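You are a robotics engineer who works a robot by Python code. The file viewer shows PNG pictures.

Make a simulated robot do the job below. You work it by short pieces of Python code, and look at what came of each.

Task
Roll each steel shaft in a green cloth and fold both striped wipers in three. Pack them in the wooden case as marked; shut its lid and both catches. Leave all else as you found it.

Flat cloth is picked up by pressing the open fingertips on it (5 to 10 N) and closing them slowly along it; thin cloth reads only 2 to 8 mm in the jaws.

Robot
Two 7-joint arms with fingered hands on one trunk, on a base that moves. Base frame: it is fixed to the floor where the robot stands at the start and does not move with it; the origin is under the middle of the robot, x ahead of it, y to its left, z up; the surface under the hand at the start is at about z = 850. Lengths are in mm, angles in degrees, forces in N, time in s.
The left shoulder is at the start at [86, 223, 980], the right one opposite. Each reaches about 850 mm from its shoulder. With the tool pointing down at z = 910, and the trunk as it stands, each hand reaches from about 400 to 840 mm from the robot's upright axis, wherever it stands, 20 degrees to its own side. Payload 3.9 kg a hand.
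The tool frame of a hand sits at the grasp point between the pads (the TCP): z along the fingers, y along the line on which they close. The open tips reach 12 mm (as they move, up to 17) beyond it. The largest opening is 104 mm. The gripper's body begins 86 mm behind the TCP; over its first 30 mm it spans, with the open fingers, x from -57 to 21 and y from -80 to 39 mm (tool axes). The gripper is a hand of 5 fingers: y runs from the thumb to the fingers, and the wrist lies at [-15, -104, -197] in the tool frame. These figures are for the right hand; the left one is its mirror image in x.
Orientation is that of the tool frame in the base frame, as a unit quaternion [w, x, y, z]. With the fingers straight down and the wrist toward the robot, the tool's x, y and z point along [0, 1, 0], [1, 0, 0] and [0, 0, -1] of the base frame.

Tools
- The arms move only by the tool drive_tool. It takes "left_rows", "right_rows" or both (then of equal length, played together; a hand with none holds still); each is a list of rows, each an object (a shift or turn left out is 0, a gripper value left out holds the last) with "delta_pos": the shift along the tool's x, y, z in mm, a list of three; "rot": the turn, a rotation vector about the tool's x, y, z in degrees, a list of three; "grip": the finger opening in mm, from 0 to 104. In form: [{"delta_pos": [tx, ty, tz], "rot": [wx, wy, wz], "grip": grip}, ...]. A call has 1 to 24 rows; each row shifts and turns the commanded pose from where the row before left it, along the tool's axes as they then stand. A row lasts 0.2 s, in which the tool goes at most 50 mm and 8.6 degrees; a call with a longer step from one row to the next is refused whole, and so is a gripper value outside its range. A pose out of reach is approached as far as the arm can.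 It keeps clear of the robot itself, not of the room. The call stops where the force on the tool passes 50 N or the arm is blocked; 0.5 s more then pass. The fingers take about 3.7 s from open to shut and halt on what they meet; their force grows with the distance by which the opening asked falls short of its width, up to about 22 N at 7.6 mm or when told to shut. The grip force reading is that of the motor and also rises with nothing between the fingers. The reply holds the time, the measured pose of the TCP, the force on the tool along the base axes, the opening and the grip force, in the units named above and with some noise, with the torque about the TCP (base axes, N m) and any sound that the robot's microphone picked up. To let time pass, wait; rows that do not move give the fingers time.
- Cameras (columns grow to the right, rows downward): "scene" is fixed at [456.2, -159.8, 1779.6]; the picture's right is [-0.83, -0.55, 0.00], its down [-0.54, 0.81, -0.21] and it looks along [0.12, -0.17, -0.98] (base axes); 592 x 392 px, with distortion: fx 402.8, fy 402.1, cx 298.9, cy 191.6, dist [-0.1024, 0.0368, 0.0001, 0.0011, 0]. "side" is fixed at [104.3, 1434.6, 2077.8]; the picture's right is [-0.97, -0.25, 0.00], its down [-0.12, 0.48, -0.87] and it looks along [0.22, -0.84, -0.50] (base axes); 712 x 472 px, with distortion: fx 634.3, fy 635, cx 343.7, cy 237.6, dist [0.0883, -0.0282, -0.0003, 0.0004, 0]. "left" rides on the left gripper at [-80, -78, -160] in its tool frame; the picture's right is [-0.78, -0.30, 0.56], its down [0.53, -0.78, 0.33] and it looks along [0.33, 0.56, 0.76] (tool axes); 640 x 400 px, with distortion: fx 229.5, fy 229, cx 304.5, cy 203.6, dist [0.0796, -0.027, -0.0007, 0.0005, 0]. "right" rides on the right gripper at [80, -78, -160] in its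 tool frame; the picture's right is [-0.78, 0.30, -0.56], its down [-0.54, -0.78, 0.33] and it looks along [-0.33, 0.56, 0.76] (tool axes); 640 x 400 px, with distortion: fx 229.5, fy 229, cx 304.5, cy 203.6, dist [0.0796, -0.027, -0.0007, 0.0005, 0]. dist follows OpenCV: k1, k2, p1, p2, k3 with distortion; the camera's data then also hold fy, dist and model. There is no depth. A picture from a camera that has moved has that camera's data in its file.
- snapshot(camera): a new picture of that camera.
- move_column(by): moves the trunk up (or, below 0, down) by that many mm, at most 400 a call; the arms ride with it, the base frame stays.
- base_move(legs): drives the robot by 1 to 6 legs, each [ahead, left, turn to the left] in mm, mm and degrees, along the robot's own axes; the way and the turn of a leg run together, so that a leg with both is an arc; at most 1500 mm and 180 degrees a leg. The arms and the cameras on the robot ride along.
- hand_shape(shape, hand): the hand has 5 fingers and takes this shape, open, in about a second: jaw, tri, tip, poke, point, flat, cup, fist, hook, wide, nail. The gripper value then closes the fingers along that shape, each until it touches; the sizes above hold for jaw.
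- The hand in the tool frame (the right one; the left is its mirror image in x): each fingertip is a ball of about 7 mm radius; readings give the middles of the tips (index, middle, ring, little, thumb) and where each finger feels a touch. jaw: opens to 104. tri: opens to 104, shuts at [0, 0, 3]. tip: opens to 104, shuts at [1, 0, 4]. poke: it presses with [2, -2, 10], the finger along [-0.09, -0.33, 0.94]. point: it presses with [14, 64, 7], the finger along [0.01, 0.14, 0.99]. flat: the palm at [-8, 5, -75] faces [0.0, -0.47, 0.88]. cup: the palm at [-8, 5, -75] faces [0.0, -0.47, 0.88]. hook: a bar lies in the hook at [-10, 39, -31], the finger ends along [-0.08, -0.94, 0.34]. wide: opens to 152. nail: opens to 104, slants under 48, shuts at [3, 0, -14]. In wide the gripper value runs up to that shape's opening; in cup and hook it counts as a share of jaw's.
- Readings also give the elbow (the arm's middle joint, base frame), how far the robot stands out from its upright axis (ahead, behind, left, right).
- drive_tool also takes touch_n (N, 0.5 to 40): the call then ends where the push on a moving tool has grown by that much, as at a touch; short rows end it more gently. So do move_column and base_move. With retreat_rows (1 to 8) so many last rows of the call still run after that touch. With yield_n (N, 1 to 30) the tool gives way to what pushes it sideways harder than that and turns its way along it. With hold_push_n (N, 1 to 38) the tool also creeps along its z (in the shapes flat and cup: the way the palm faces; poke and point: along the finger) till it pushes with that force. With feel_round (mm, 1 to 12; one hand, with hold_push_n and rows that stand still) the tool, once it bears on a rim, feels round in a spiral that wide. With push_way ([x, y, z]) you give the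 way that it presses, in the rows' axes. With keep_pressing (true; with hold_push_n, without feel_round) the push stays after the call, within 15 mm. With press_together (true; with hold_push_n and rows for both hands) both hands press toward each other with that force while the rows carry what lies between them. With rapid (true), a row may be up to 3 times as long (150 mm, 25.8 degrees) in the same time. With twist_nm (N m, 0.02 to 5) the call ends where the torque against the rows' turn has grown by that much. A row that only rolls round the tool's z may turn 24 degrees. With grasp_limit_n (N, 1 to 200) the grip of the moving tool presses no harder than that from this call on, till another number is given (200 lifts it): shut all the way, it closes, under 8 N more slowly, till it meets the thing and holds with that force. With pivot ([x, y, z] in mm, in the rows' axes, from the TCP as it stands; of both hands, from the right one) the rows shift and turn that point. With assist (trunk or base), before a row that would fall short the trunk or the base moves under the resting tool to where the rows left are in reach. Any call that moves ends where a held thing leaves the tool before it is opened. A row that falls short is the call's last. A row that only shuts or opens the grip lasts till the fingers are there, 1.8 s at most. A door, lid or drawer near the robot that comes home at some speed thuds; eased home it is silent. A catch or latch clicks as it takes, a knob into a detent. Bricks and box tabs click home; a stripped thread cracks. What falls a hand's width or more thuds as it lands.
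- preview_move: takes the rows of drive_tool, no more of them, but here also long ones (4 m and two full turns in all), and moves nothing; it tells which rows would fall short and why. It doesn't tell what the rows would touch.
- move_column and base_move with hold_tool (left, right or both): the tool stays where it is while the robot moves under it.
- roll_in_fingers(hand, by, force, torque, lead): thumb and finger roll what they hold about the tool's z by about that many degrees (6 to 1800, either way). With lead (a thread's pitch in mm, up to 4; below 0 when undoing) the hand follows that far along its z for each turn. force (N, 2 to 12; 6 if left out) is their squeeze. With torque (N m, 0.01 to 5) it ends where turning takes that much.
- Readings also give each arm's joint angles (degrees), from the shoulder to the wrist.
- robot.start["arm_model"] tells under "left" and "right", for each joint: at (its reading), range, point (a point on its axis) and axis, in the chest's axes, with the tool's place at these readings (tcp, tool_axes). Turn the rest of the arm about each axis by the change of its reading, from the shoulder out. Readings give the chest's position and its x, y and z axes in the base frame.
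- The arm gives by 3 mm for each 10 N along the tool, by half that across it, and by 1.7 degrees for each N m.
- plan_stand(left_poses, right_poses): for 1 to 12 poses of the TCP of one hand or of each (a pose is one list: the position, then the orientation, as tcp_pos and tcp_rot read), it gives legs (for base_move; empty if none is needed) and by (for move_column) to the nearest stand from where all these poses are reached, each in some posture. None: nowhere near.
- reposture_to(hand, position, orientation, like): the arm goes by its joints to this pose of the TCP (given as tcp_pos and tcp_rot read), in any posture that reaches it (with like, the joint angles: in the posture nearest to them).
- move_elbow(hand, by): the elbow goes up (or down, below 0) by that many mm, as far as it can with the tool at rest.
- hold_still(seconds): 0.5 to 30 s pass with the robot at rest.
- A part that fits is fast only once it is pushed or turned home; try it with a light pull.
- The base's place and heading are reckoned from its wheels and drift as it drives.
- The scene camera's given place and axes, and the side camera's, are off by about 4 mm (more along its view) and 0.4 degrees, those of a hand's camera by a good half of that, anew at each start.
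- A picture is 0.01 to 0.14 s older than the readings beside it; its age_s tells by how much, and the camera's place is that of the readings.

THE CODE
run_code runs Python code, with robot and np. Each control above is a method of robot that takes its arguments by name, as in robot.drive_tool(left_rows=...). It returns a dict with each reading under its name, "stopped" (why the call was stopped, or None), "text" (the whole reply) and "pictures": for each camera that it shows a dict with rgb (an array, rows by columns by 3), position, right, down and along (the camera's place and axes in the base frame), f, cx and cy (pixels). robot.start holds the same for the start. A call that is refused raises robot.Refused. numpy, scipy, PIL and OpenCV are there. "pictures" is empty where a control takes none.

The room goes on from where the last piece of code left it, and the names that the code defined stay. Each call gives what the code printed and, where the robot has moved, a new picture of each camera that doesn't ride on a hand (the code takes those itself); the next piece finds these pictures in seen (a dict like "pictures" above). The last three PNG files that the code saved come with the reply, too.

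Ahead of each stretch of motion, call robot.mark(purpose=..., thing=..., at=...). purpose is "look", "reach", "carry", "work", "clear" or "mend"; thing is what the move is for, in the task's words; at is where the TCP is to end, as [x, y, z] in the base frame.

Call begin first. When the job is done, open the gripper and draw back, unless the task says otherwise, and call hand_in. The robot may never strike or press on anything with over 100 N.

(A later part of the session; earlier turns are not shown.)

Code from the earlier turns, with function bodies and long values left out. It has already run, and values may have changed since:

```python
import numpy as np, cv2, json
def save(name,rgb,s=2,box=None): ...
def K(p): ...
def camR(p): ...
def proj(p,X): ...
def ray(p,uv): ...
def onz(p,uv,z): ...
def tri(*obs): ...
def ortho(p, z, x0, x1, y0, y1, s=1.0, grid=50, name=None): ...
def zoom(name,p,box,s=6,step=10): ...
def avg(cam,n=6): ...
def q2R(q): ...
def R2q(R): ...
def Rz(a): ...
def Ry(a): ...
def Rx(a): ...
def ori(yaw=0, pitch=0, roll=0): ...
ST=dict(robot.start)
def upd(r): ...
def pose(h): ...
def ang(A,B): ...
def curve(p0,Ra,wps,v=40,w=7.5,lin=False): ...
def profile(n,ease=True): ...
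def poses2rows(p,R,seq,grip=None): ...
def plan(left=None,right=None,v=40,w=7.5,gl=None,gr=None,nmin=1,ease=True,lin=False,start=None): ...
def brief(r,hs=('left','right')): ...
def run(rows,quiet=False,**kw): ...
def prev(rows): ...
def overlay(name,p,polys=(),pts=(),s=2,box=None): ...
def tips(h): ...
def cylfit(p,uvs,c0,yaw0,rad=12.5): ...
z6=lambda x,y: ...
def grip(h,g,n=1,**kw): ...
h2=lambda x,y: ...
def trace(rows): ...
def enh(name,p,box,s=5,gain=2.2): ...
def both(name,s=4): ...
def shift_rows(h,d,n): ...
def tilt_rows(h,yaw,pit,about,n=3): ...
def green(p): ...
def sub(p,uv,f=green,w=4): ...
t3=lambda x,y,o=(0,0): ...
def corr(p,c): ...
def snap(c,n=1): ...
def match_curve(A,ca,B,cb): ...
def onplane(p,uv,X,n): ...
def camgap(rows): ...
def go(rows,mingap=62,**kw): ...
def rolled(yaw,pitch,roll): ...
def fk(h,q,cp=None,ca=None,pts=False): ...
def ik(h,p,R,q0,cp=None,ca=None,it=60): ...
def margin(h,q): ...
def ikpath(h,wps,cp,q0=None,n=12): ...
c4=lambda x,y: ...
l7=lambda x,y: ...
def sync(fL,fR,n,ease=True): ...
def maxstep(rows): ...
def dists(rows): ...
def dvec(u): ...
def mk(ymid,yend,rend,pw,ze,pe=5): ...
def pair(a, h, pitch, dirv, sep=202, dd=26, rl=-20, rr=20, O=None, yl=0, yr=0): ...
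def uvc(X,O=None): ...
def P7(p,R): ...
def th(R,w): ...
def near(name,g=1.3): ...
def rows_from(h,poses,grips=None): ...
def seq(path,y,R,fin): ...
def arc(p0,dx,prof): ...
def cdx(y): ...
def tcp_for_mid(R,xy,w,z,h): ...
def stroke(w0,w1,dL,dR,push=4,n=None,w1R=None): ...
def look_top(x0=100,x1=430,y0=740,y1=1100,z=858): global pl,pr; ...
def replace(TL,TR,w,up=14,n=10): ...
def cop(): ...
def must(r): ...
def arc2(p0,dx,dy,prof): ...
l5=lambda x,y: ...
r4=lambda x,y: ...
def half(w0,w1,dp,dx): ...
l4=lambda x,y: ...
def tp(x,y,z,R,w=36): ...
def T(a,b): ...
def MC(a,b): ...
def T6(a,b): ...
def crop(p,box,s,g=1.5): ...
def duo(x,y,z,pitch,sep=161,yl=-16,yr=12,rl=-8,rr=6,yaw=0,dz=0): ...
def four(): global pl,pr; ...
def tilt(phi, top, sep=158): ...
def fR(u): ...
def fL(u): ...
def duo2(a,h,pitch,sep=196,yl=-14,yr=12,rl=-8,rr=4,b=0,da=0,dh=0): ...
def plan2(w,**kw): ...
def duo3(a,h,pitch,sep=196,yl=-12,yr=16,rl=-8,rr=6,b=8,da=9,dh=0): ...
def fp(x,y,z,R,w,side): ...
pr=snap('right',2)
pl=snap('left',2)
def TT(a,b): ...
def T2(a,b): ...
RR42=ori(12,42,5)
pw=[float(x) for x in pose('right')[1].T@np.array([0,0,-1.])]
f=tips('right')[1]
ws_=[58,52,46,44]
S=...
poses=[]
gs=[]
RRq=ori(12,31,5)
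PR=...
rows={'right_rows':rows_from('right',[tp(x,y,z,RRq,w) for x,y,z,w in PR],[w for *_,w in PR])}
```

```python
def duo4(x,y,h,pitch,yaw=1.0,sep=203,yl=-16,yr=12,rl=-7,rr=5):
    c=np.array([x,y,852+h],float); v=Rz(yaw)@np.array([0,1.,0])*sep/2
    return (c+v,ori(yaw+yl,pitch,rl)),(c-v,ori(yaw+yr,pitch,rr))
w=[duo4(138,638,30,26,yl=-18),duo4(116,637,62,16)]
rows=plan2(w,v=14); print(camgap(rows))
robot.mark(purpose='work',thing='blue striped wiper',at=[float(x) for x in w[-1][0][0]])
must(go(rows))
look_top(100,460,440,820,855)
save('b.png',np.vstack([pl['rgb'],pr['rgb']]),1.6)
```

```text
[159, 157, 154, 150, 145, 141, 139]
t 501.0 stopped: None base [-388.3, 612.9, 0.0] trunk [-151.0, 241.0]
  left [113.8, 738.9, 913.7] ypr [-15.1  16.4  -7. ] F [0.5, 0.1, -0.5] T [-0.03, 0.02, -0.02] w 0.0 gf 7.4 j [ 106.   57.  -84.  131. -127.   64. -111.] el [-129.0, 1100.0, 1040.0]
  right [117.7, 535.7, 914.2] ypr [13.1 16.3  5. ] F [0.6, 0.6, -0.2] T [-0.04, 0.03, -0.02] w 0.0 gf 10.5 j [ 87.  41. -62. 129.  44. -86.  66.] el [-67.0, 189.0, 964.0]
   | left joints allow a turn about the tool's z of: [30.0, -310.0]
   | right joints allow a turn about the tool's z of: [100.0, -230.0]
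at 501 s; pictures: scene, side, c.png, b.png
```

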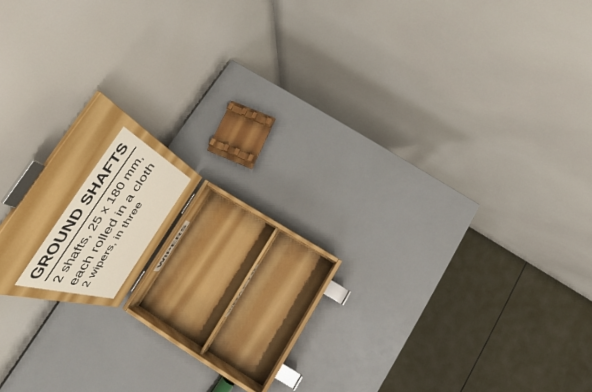

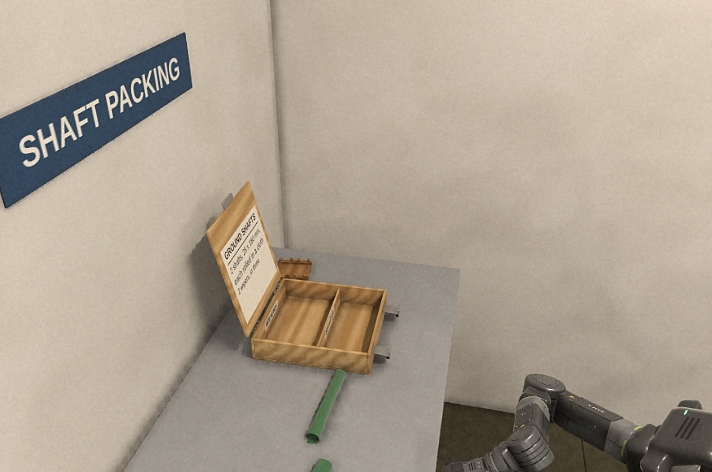

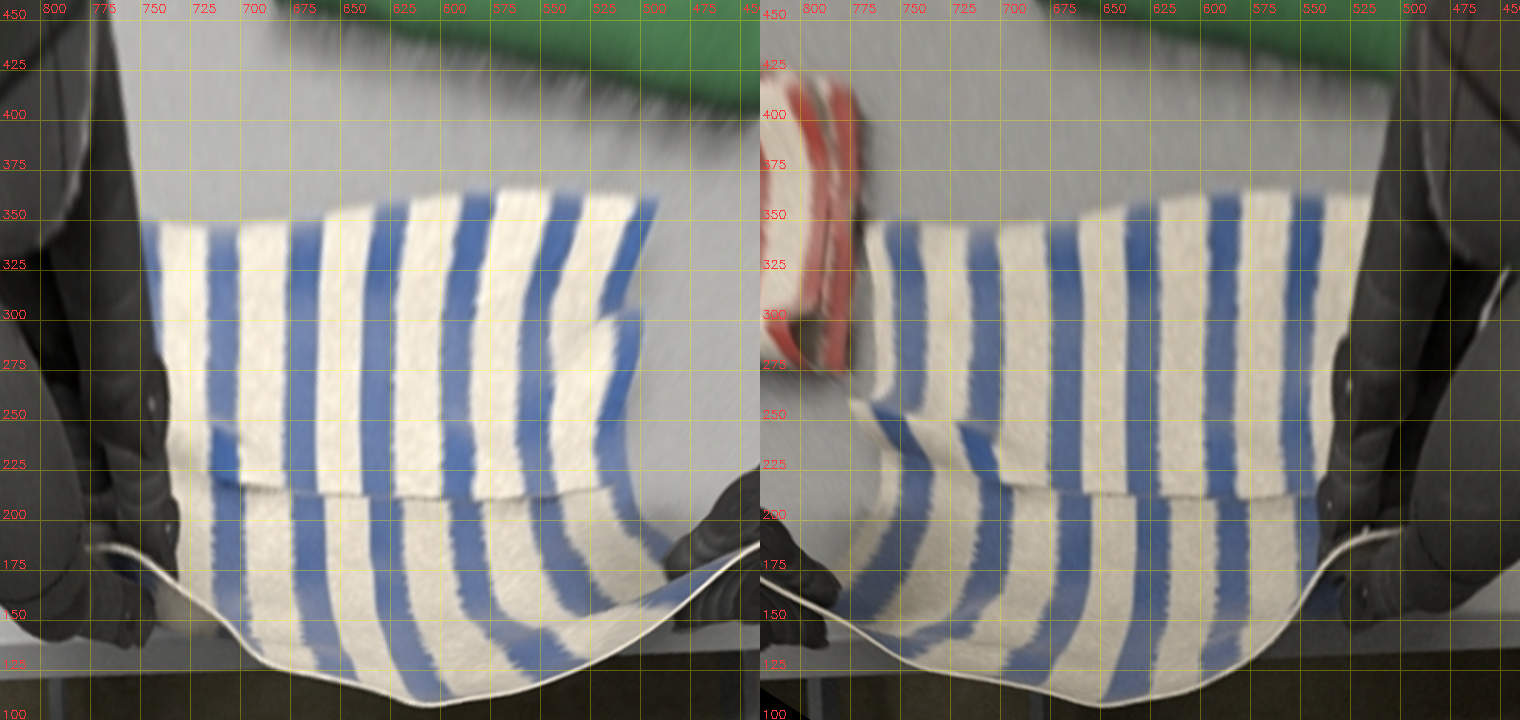

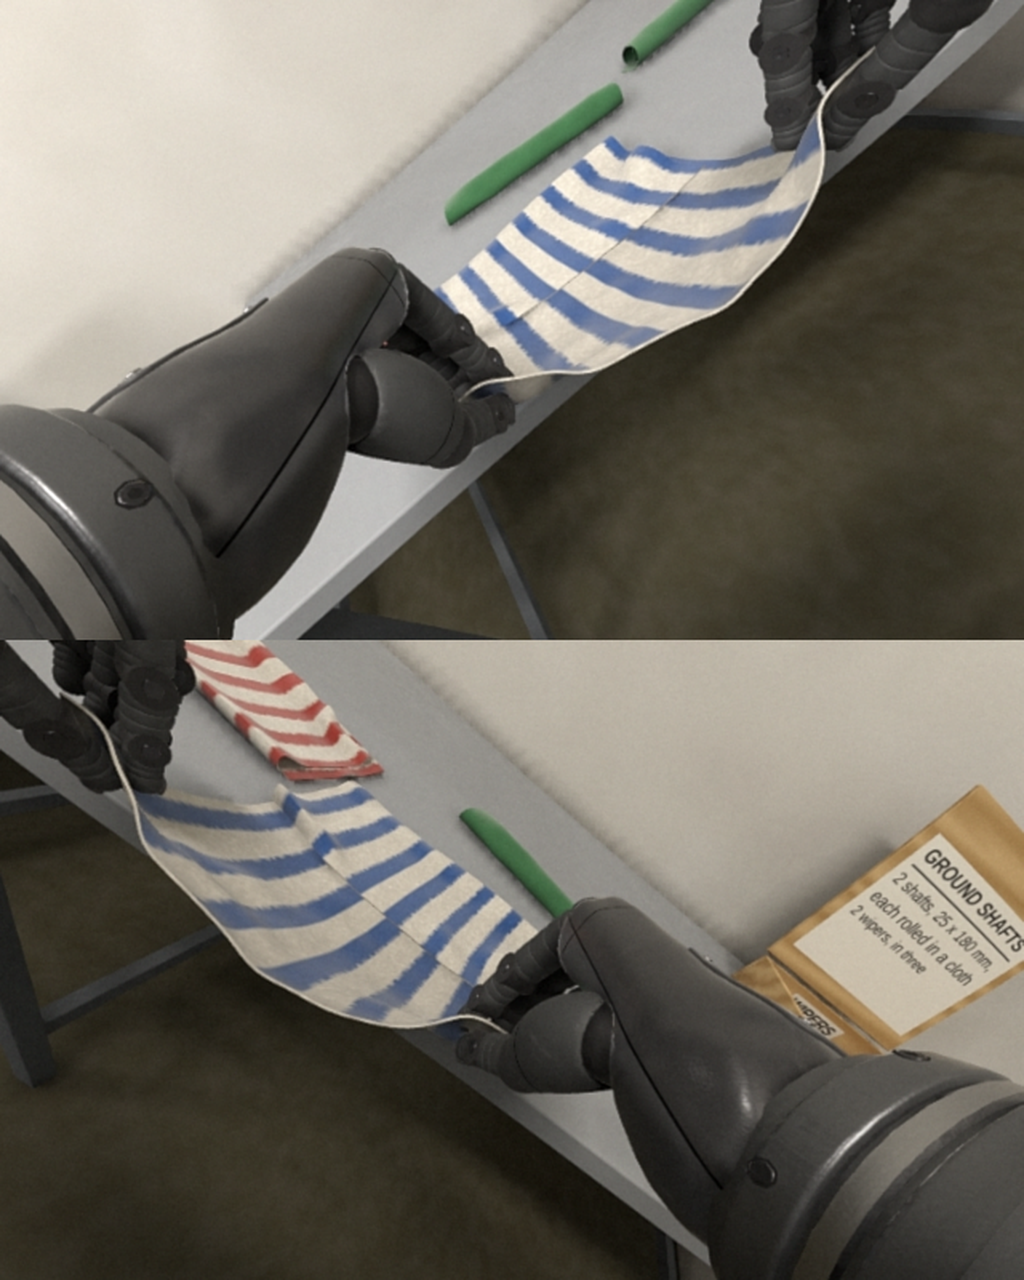

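```python
w=[duo4(145,636,80,4,yaw=0.5,sep=206),duo4(172,636,84,-10,yaw=0.5,sep=208,yl=-20,yr=16)]
rows=plan2(w,v=18); print(camgap(rows))
robot.mark(purpose='work',thing='blue striped wiper',at=[322,740,876])
must(go(rows))
r=upd(robot.base_move(legs=[[68,0,0]])); brief(r)
look_top(100,460,440,820,855)
save('b.png',np.vstack([pl['rgb'],pr['rgb']]),1.6)
```

```text
[137, 131, 125, 120, 118]
t 503.3 stopped: None base [-388.3, 612.9, 0.0] trunk [-151.0, 241.0]
  left [171.1, 739.9, 935.5] ypr [-19.6 -10.3  -7.1] F [0.0, -0.8, -0.3] T [0.03, 0.0, 0.04] w 0.0 gf 10.2 j [ 114.   40.  -85.   95.  -91.   77. -141.] el [-65.0, 1032.0, 1080.0]
  right [172.9, 531.5, 934.5] ypr [ 16.7 -10.    5.2] F [0.4, 0.5, 0.2] T [0.0, 0.08, 0.01] w 0.0 gf 10.0 j [ 98.  29. -62.  94.  72. -94.  45.] el [-24.0, 246.0, 1011.0]
   | left joints allow a turn about the tool's z of: [20.0, -130.0]
   | right joints allow a turn about the tool's z of: [120.0, -110.0]
t 505.3 stopped: None base [-323.4, 608.6, 0.2] trunk [-150.0, 242.0]
  left [238.6, 741.4, 936.0] ypr [-19.4 -10.2  -7. ] F [0.5, -0.4, -0.2] T [0.0, 0.07, 0.0] w 0.0 gf 9.5 j [ 114.   40.  -85.   95.  -91.   77. -141.] el [2.0, 1033.0, 1080.0]
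  right [240.9, 533.3, 934.4] ypr [ 16.8 -10.4   5. ] F [0.8, 0.3, 0.5] T [0.01, 0.15, 0.04] w 0.0 gf 10.1 j [ 98.  29. -62.  94.  72. -95.  45.] el [46.0, 249.0, 1012.0]
at 505 s; pictures: scene, side, c.png, b.png
```

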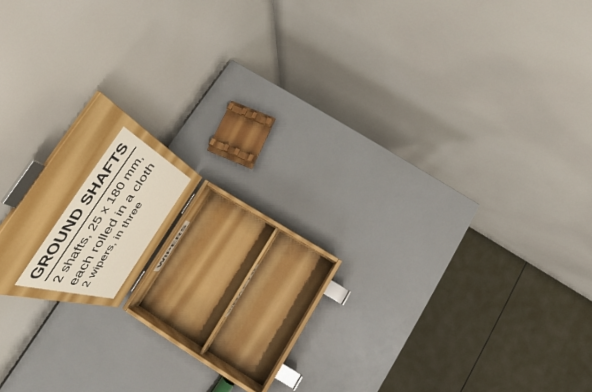

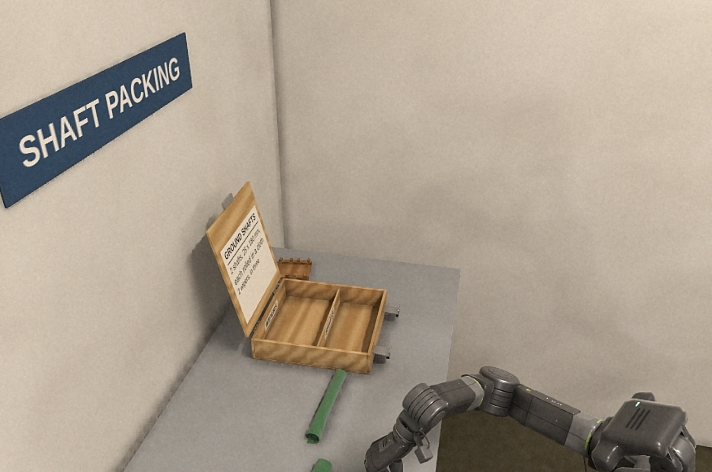

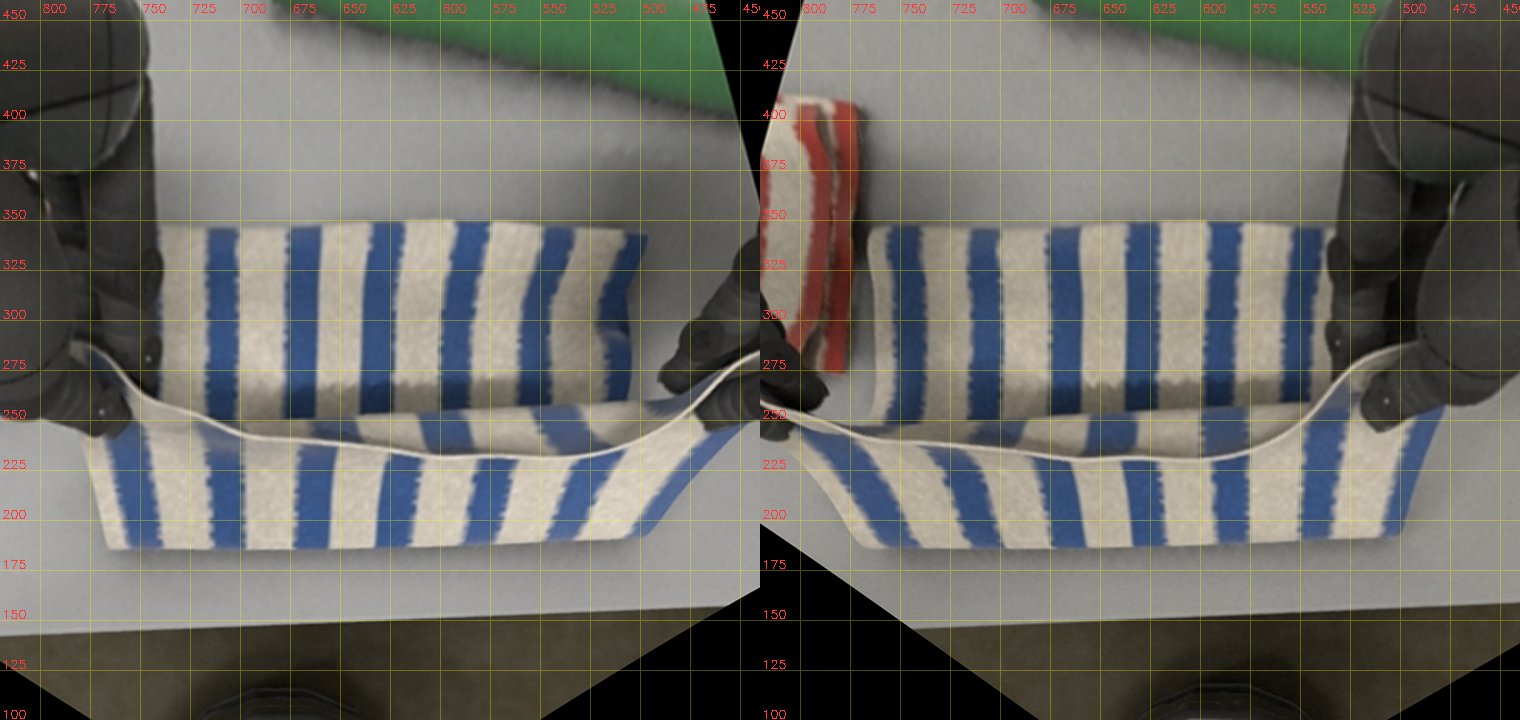

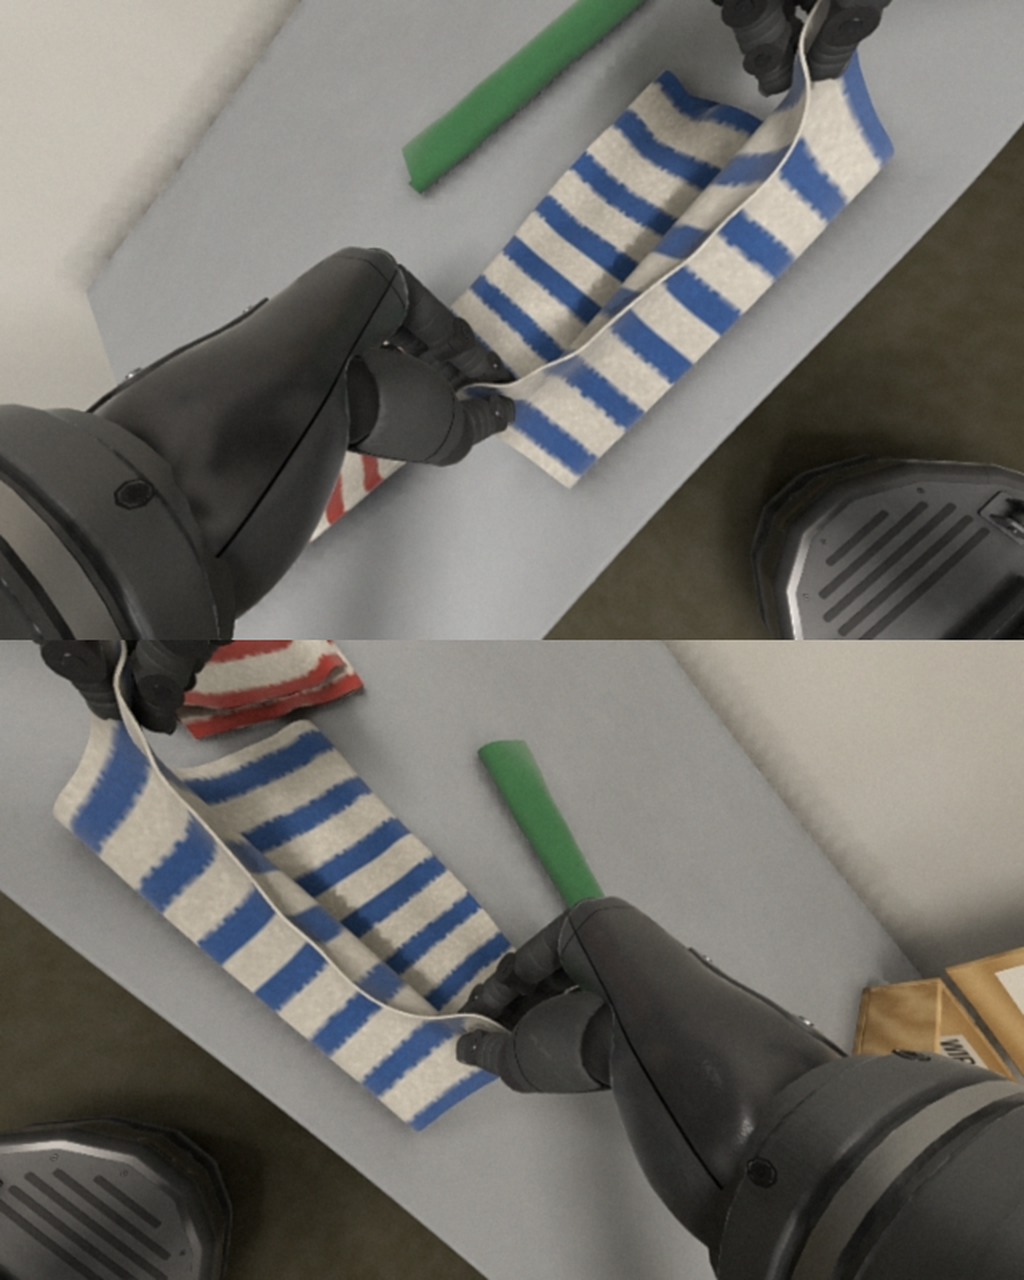

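```python
w=[duo4(258,637,78,-22,yaw=0.5,sep=204,yl=-3,yr=3,rl=-21,rr=20)]
rows=plan2(w,v=14,w=5); print(camgap(rows))
must(go(rows))
look_top(100,460,440,820,855)
save('b.png',np.vstack([pl['rgb'],pr['rgb']]),1.6)
```

```text
Traceback (most recent call last):
  File "code216", line 2, in <module>
    rows=plan2(w,v=14,w=5); print(camgap(rows))
TypeError: plan2() got multiple values for argument 'w'
at 505 s; pictures: none, as the robot has not moved
```

```python
def plan2(wp,**kw): return plan(left=[a for a,b in wp],right=[b for a,b in wp],**kw)
wp=[duo4(258,637,78,-22,yaw=0.5,sep=204,yl=-3,yr=3,rl=-21,rr=20)]
rows=plan2(wp,v=14,w=5); print(camgap(rows))
must(go(rows))
look_top(100,460,440,820,855)
save('b.png',np.vstack([pl['rgb'],pr['rgb']]),1.6)
```

```text
[119, 123, 130, 137, 146, 156, 163, 166]
t 508.0 stopped: None base [-323.4, 608.6, 0.2] trunk [-150.0, 242.0]
  left [257.2, 739.0, 929.4] ypr [ -2.4 -21.9 -20.9] F [0.1, -0.3, 0.0] T [0.04, 0.03, 0.01] w 0.0 gf 10.5 j [ 111.   38.  -84.   84.  -83.   79. -125.] el [11.0, 1025.0, 1068.0]
  right [259.5, 535.5, 930.6] ypr [  3.3 -21.9  19.9] F [0.6, 0.4, 0.5] T [-0.1, 0.11, 0.0] w 0.0 gf 10.1 j [ 95.  27. -57.  83.  78. -96.  57.] el [48.0, 256.0, 998.0]
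   | left joints allow a turn about the tool's z of: [40.0, -90.0]
   | right joints allow a turn about the tool's z of: [80.0, -110.0]
at 508 s; pictures: scene, side, c.png, b.png
```

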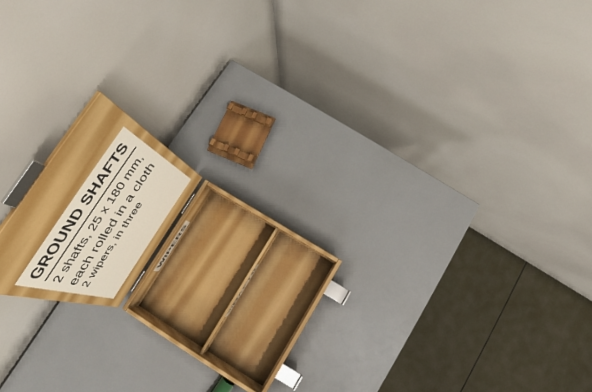

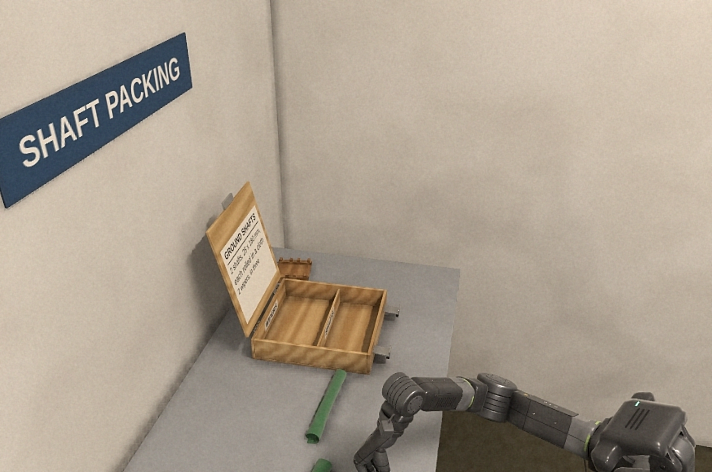

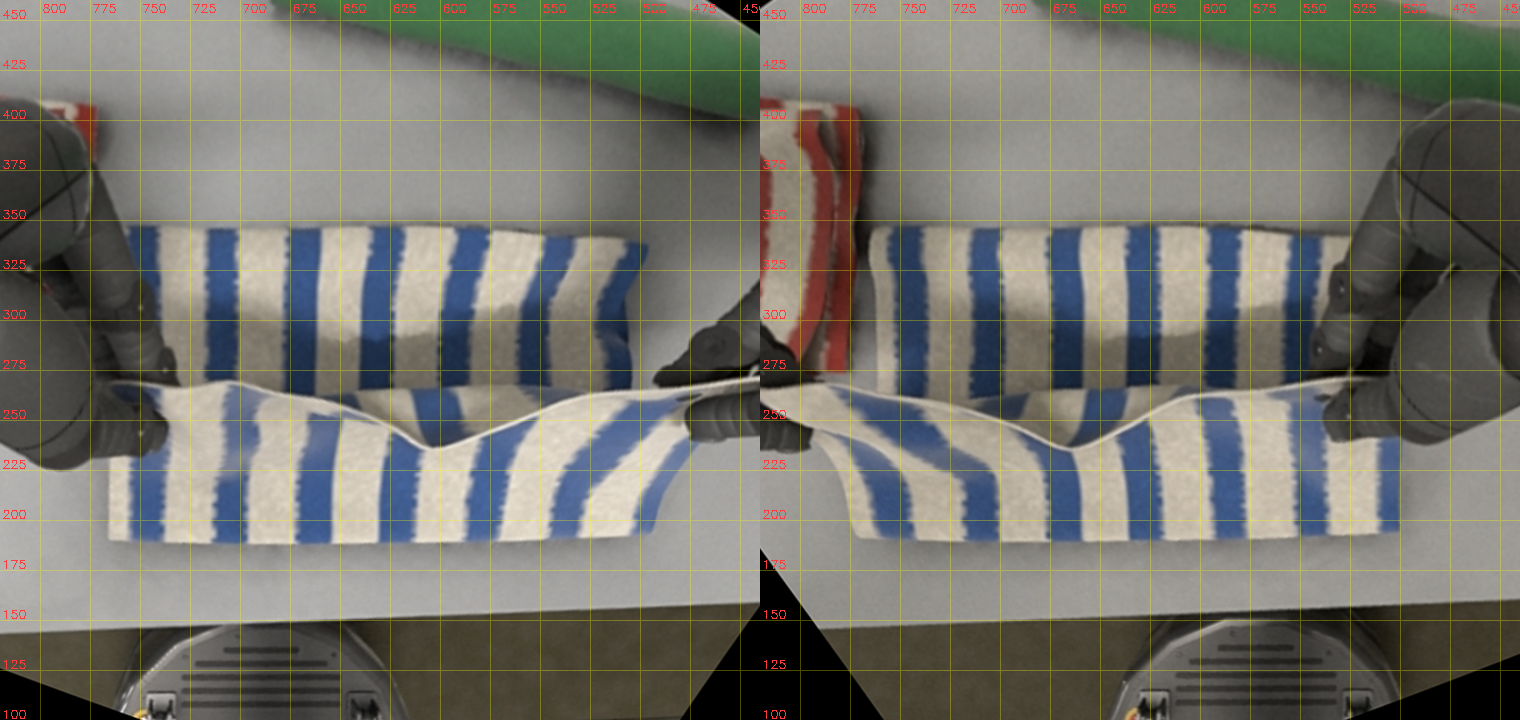

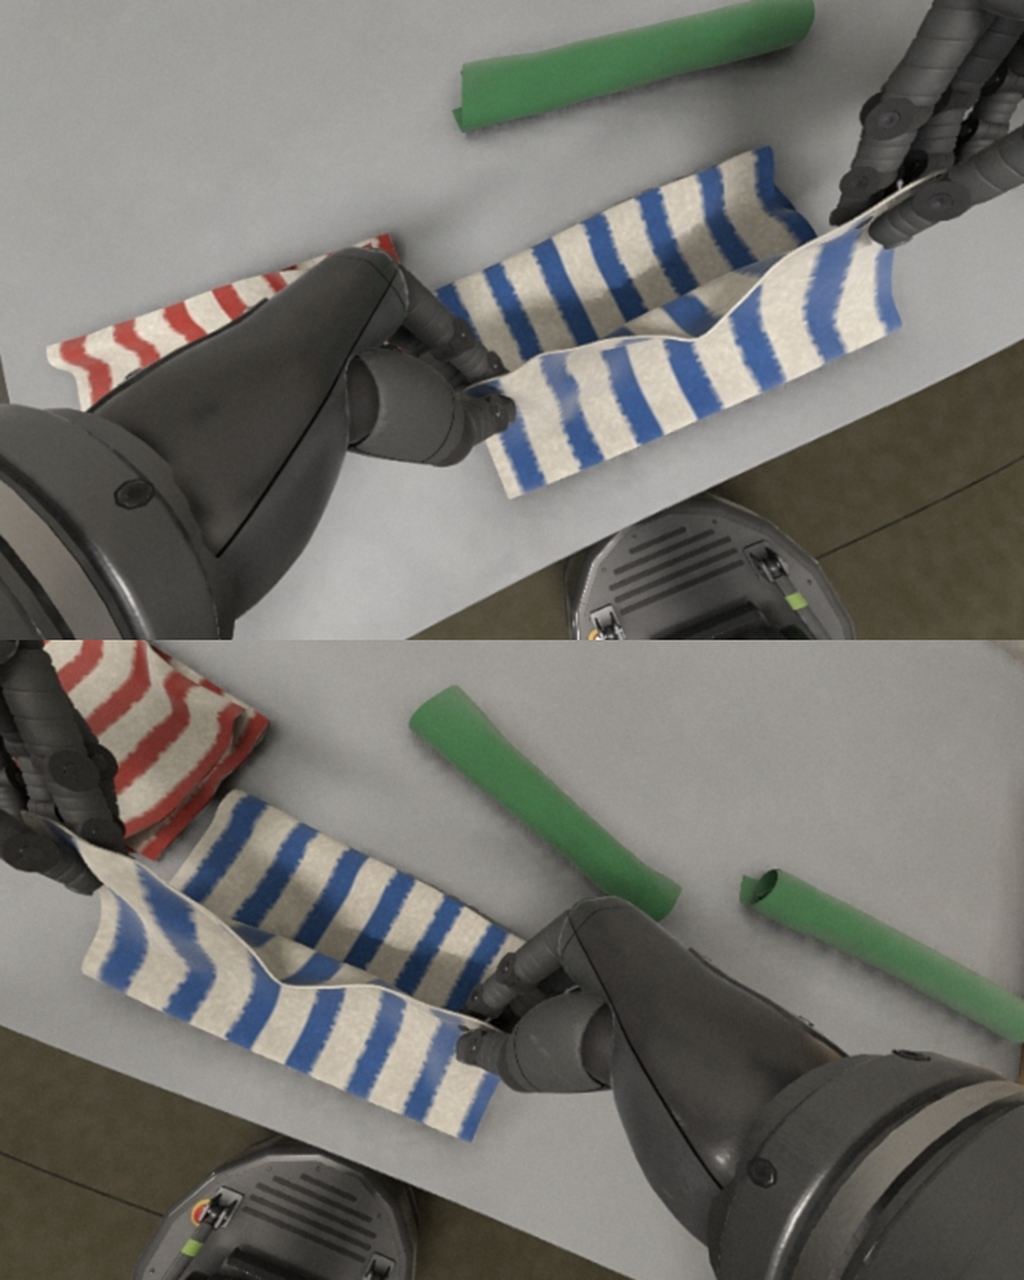

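```python
import inspect
pl=snap('left'); pr=snap('right')
from PIL import Image
Image.fromarray(pl['rgb']).resize((1280,800),Image.LANCZOS).save('a.png')
Image.fromarray(pr['rgb']).resize((1280,800),Image.LANCZOS).save('b.png')
print(pose('left'),pose('right'))
print(ST.keys())
```

```text
(array([257.2, 739. , 929.4]), array([[-0.09375069,  0.92669164, -0.36394149],
       [ 0.93907705, -0.03910446, -0.34147493],
       [-0.3306737 , -0.37378261, -0.86656879]])) (array([259.5, 535.5, 930.6]), array([[ 0.07261373,  0.92604162, -0.3703703 ],
       [ 0.9461813 ,  0.05346705,  0.31918994],
       [ 0.31538578, -0.37361502, -0.87232083]]))
dict_keys(['stopped', 'text', 'time', 'left_tcp_pos', 'left_tcp_rot', 'left_contact_force', 'left_ft_torque', 'left_width', 'left_grip_force', 'left_shape', 'left_fingertips', 'left_joint angles', 'left_elbow', 'right_tcp_pos', 'right_tcp_rot', 'right_contact_force', 'right_ft_torque', 'right_width', 'right_grip_force', 'right_shape', 'right_fingertips', 'right_joint angles', 'right_elbow', 'trunk travel left (down, up)', 'robot x, y, heading', 'stands out', 'chest position', 'chest axes', 'pictures', 'arm_model', "right joints allow a turn about the tool's z of", 'right_touch', 'left_mean force', 'right_mean force', "left joints allow a turn about the tool's z of", 'stopped in row 7 (right hand)', 'left_touch', 'stopped in row 5 (right hand)', 'stopped in row 5 (left hand)', 'stopped in row 6 (right hand)', 'stopped in row 6 (left hand)', 'stopped in row 4 (right hand)', 'stopped in row 3 (left hand)', 'stopped in row 4 (left hand)'])
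at 508 s; pictures: a.png, b.png
```

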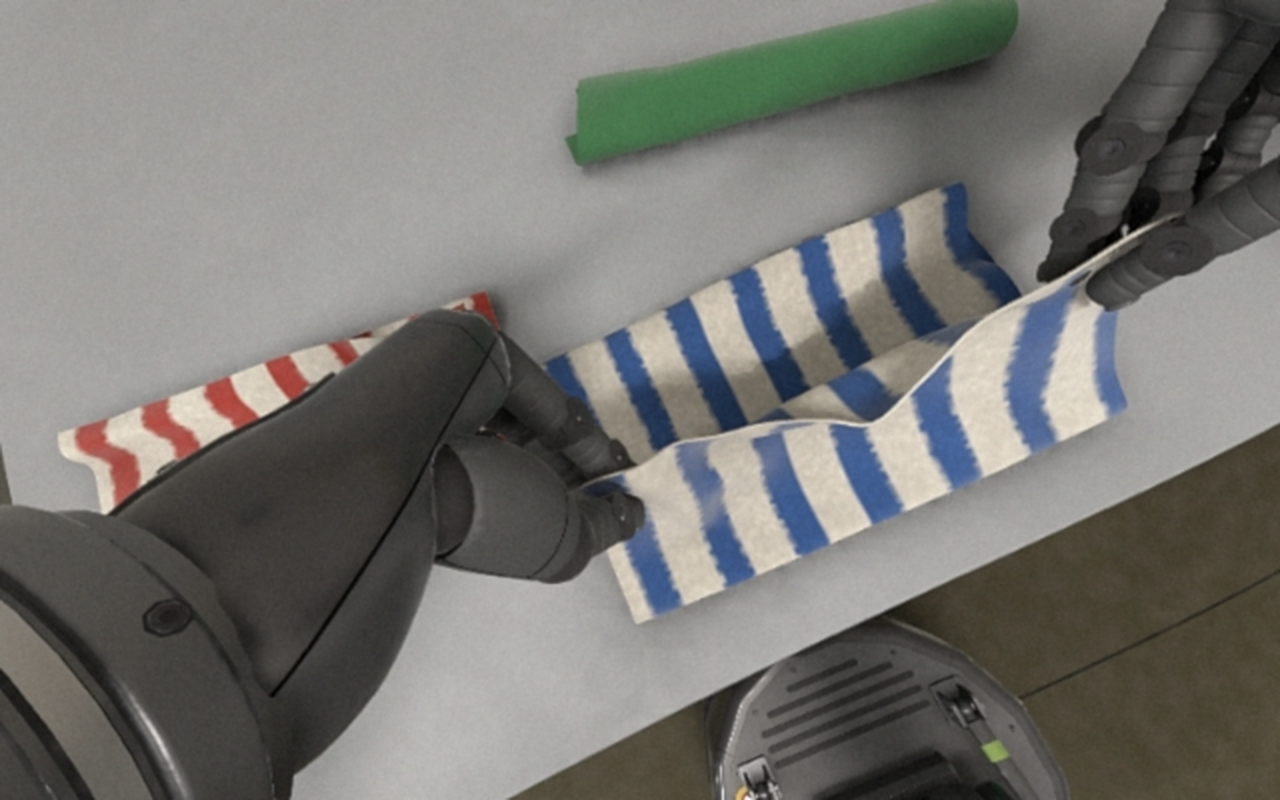

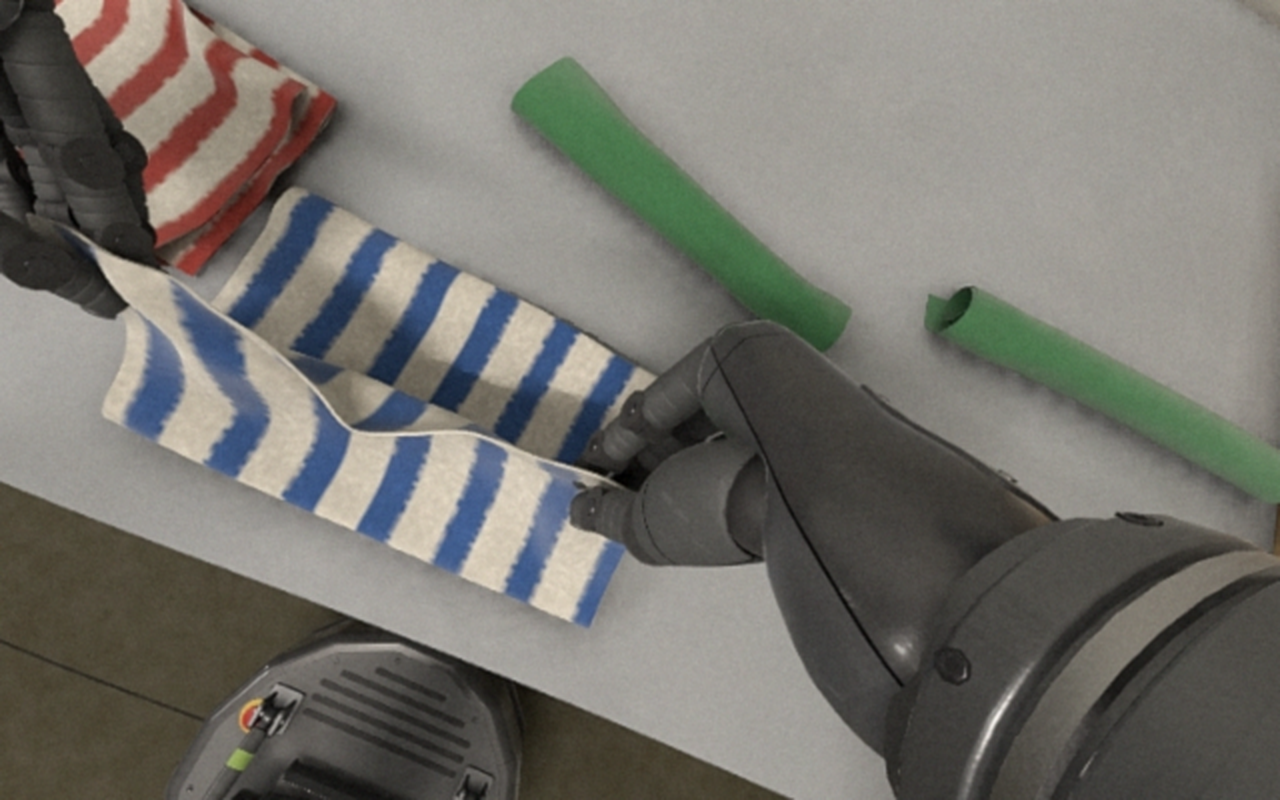

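```python
robot.mark(purpose='work',thing='blue striped wiper',at=[266,637,926])
r=must(go(plan2([duo4(266,637,74,-25,yaw=0.5,sep=213,yl=-1,yr=1,rl=-22,rr=21)],v=8,w=3,nmin=3)))
r=upd(robot.hold_still(seconds=0.5)); brief(r)
pl=snap('left'); pr=snap('right')
Image.fromarray(np.vstack([crop(pl,(250,70,620,330),3),crop(pr,(0,70,370,330),3)])).save('a.png')
```

```text
t 509.0 stopped: None base [-323.4, 608.6, 0.2] trunk [-150.0, 242.0]
  left [264.7, 742.9, 926.5] ypr [ -0.7 -24.7 -22.1] F [-0.4, -0.4, 0.1] T [0.07, -0.04, 0.04] w 0.0 gf 10.0 j [ 111.   37.  -84.   80.  -82.   80. -126.] el [15.0, 1020.0, 1065.0]
  right [266.6, 530.2, 926.1] ypr [  1.5 -25.   20.9] F [1.0, 0.2, 0.2] T [-0.06, 0.16, 0.04] w 0.0 gf 10.5 j [ 95.  26. -57.  79.  79. -96.  57.] el [50.0, 260.0, 997.0]
   | left joints allow a turn about the tool's z of: [40.0, -80.0]
   | right joints allow a turn about the tool's z of: [80.0, -110.0]
t 509.7 stopped: None base [-323.4, 608.6, 0.2] trunk [-150.0, 242.0]
  left [265.4, 744.0, 926.2] ypr [ -0.7 -24.7 -22.1] F [-0.2, 0.0, 0.1] T [0.01, -0.02, 0.03] w 0.0 gf 10.0 j [ 111.   38.  -84.   80.  -82.   80. -126.] el [14.0, 1020.0, 1065.0]
  right [266.7, 530.2, 926.0] ypr [  1.5 -25.   20.8] F [1.0, 0.1, 0.2] T [-0.03, 0.16, 0.04] w 0.0 gf 10.0 j [ 95.  26. -57.  79.  79. -96.  57.] el [50.0, 260.0, 997.0]
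   | left_mean force: [-0.22, -0.2, 0.15]
   | right_mean force: [0.96, 0.17, 0.12]
at 510 s; pictures: scene, side, a.png
```

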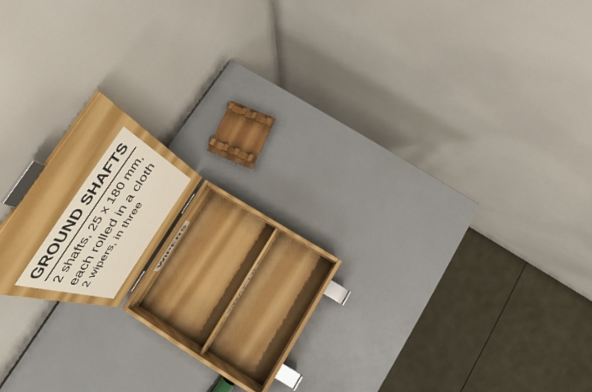

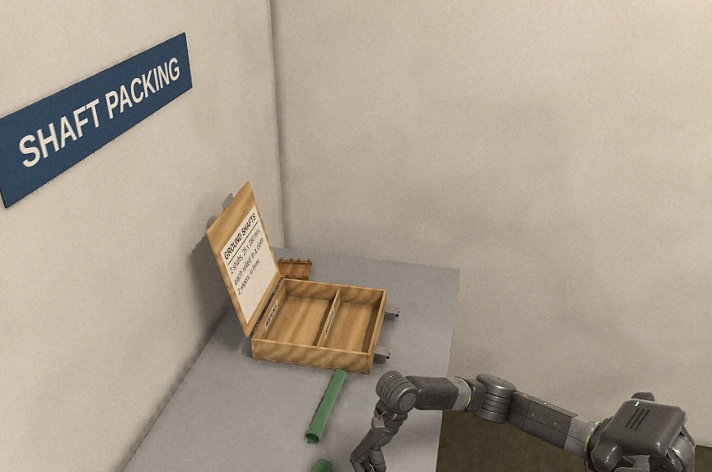

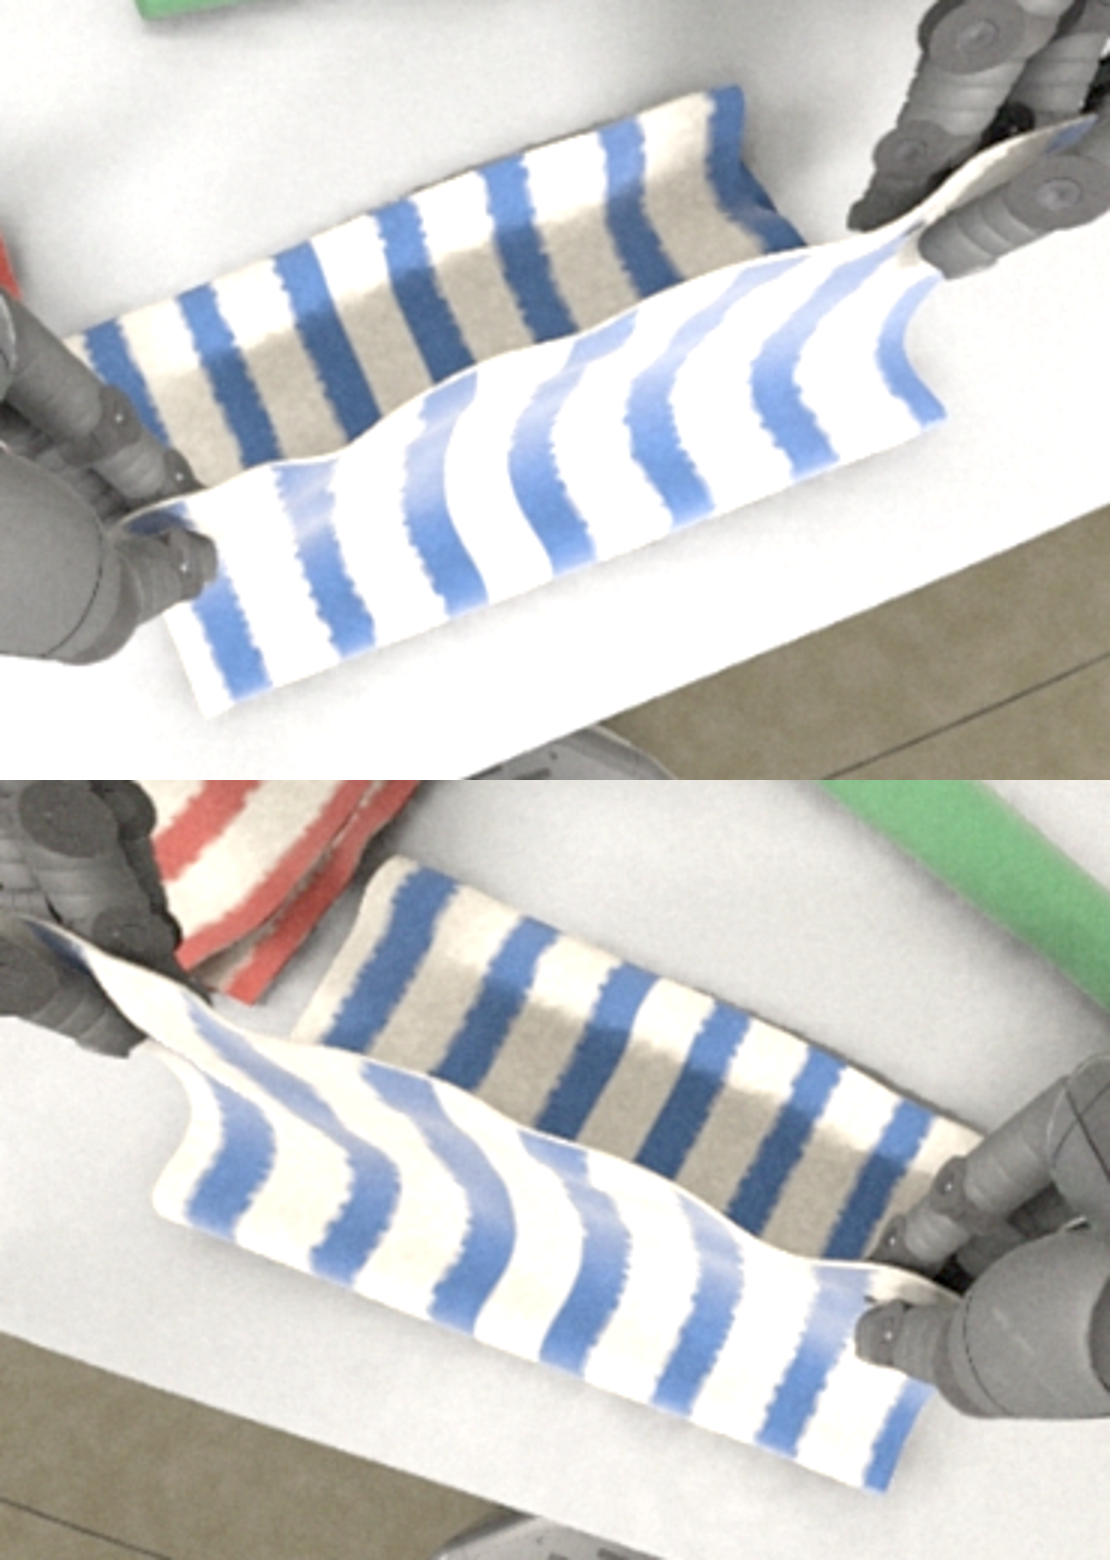

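```python
robot.mark(purpose='work',thing='blue striped wiper',at=[296,637,902])
r=must(go(plan2([duo4(296,637,50,-28,yaw=0.5,sep=213,yl=-1,yr=1,rl=-21,rr=20)],v=12,w=3,nmin=3)))
look_top(130,400,470,800,z=858)
Image.fromarray(np.vstack([crop(pl,(250,70,620,330),3),crop(pr,(0,70,370,330),3)])).save('a.png')
```

```text
t 511.4 stopped: None base [-323.4, 608.6, 0.2] trunk [-150.0, 242.0]
  left [294.7, 743.2, 902.0] ypr [ -0.5 -28.1 -21.2] F [-0.1, 0.3, 0.4] T [-0.01, 0.0, 0.02] w 0.0 gf 10.0 j [ 108.   32.  -84.   68.  -81.   82. -132.] el [34.0, 991.0, 1056.0]
  right [297.2, 530.9, 901.9] ypr [  1.9 -27.8  20.6] F [0.6, 0.3, 0.2] T [-0.06, 0.11, 0.01] w 0.0 gf 10.3 j [ 95.  22. -58.  67.  78. -95.  50.] el [59.0, 285.0, 996.0]
   | left joints allow a turn about the tool's z of: [30.0, -70.0]
   | right joints allow a turn about the tool's z of: [60.0, -80.0]
at 511 s; pictures: scene, side, c.png, a.png
```

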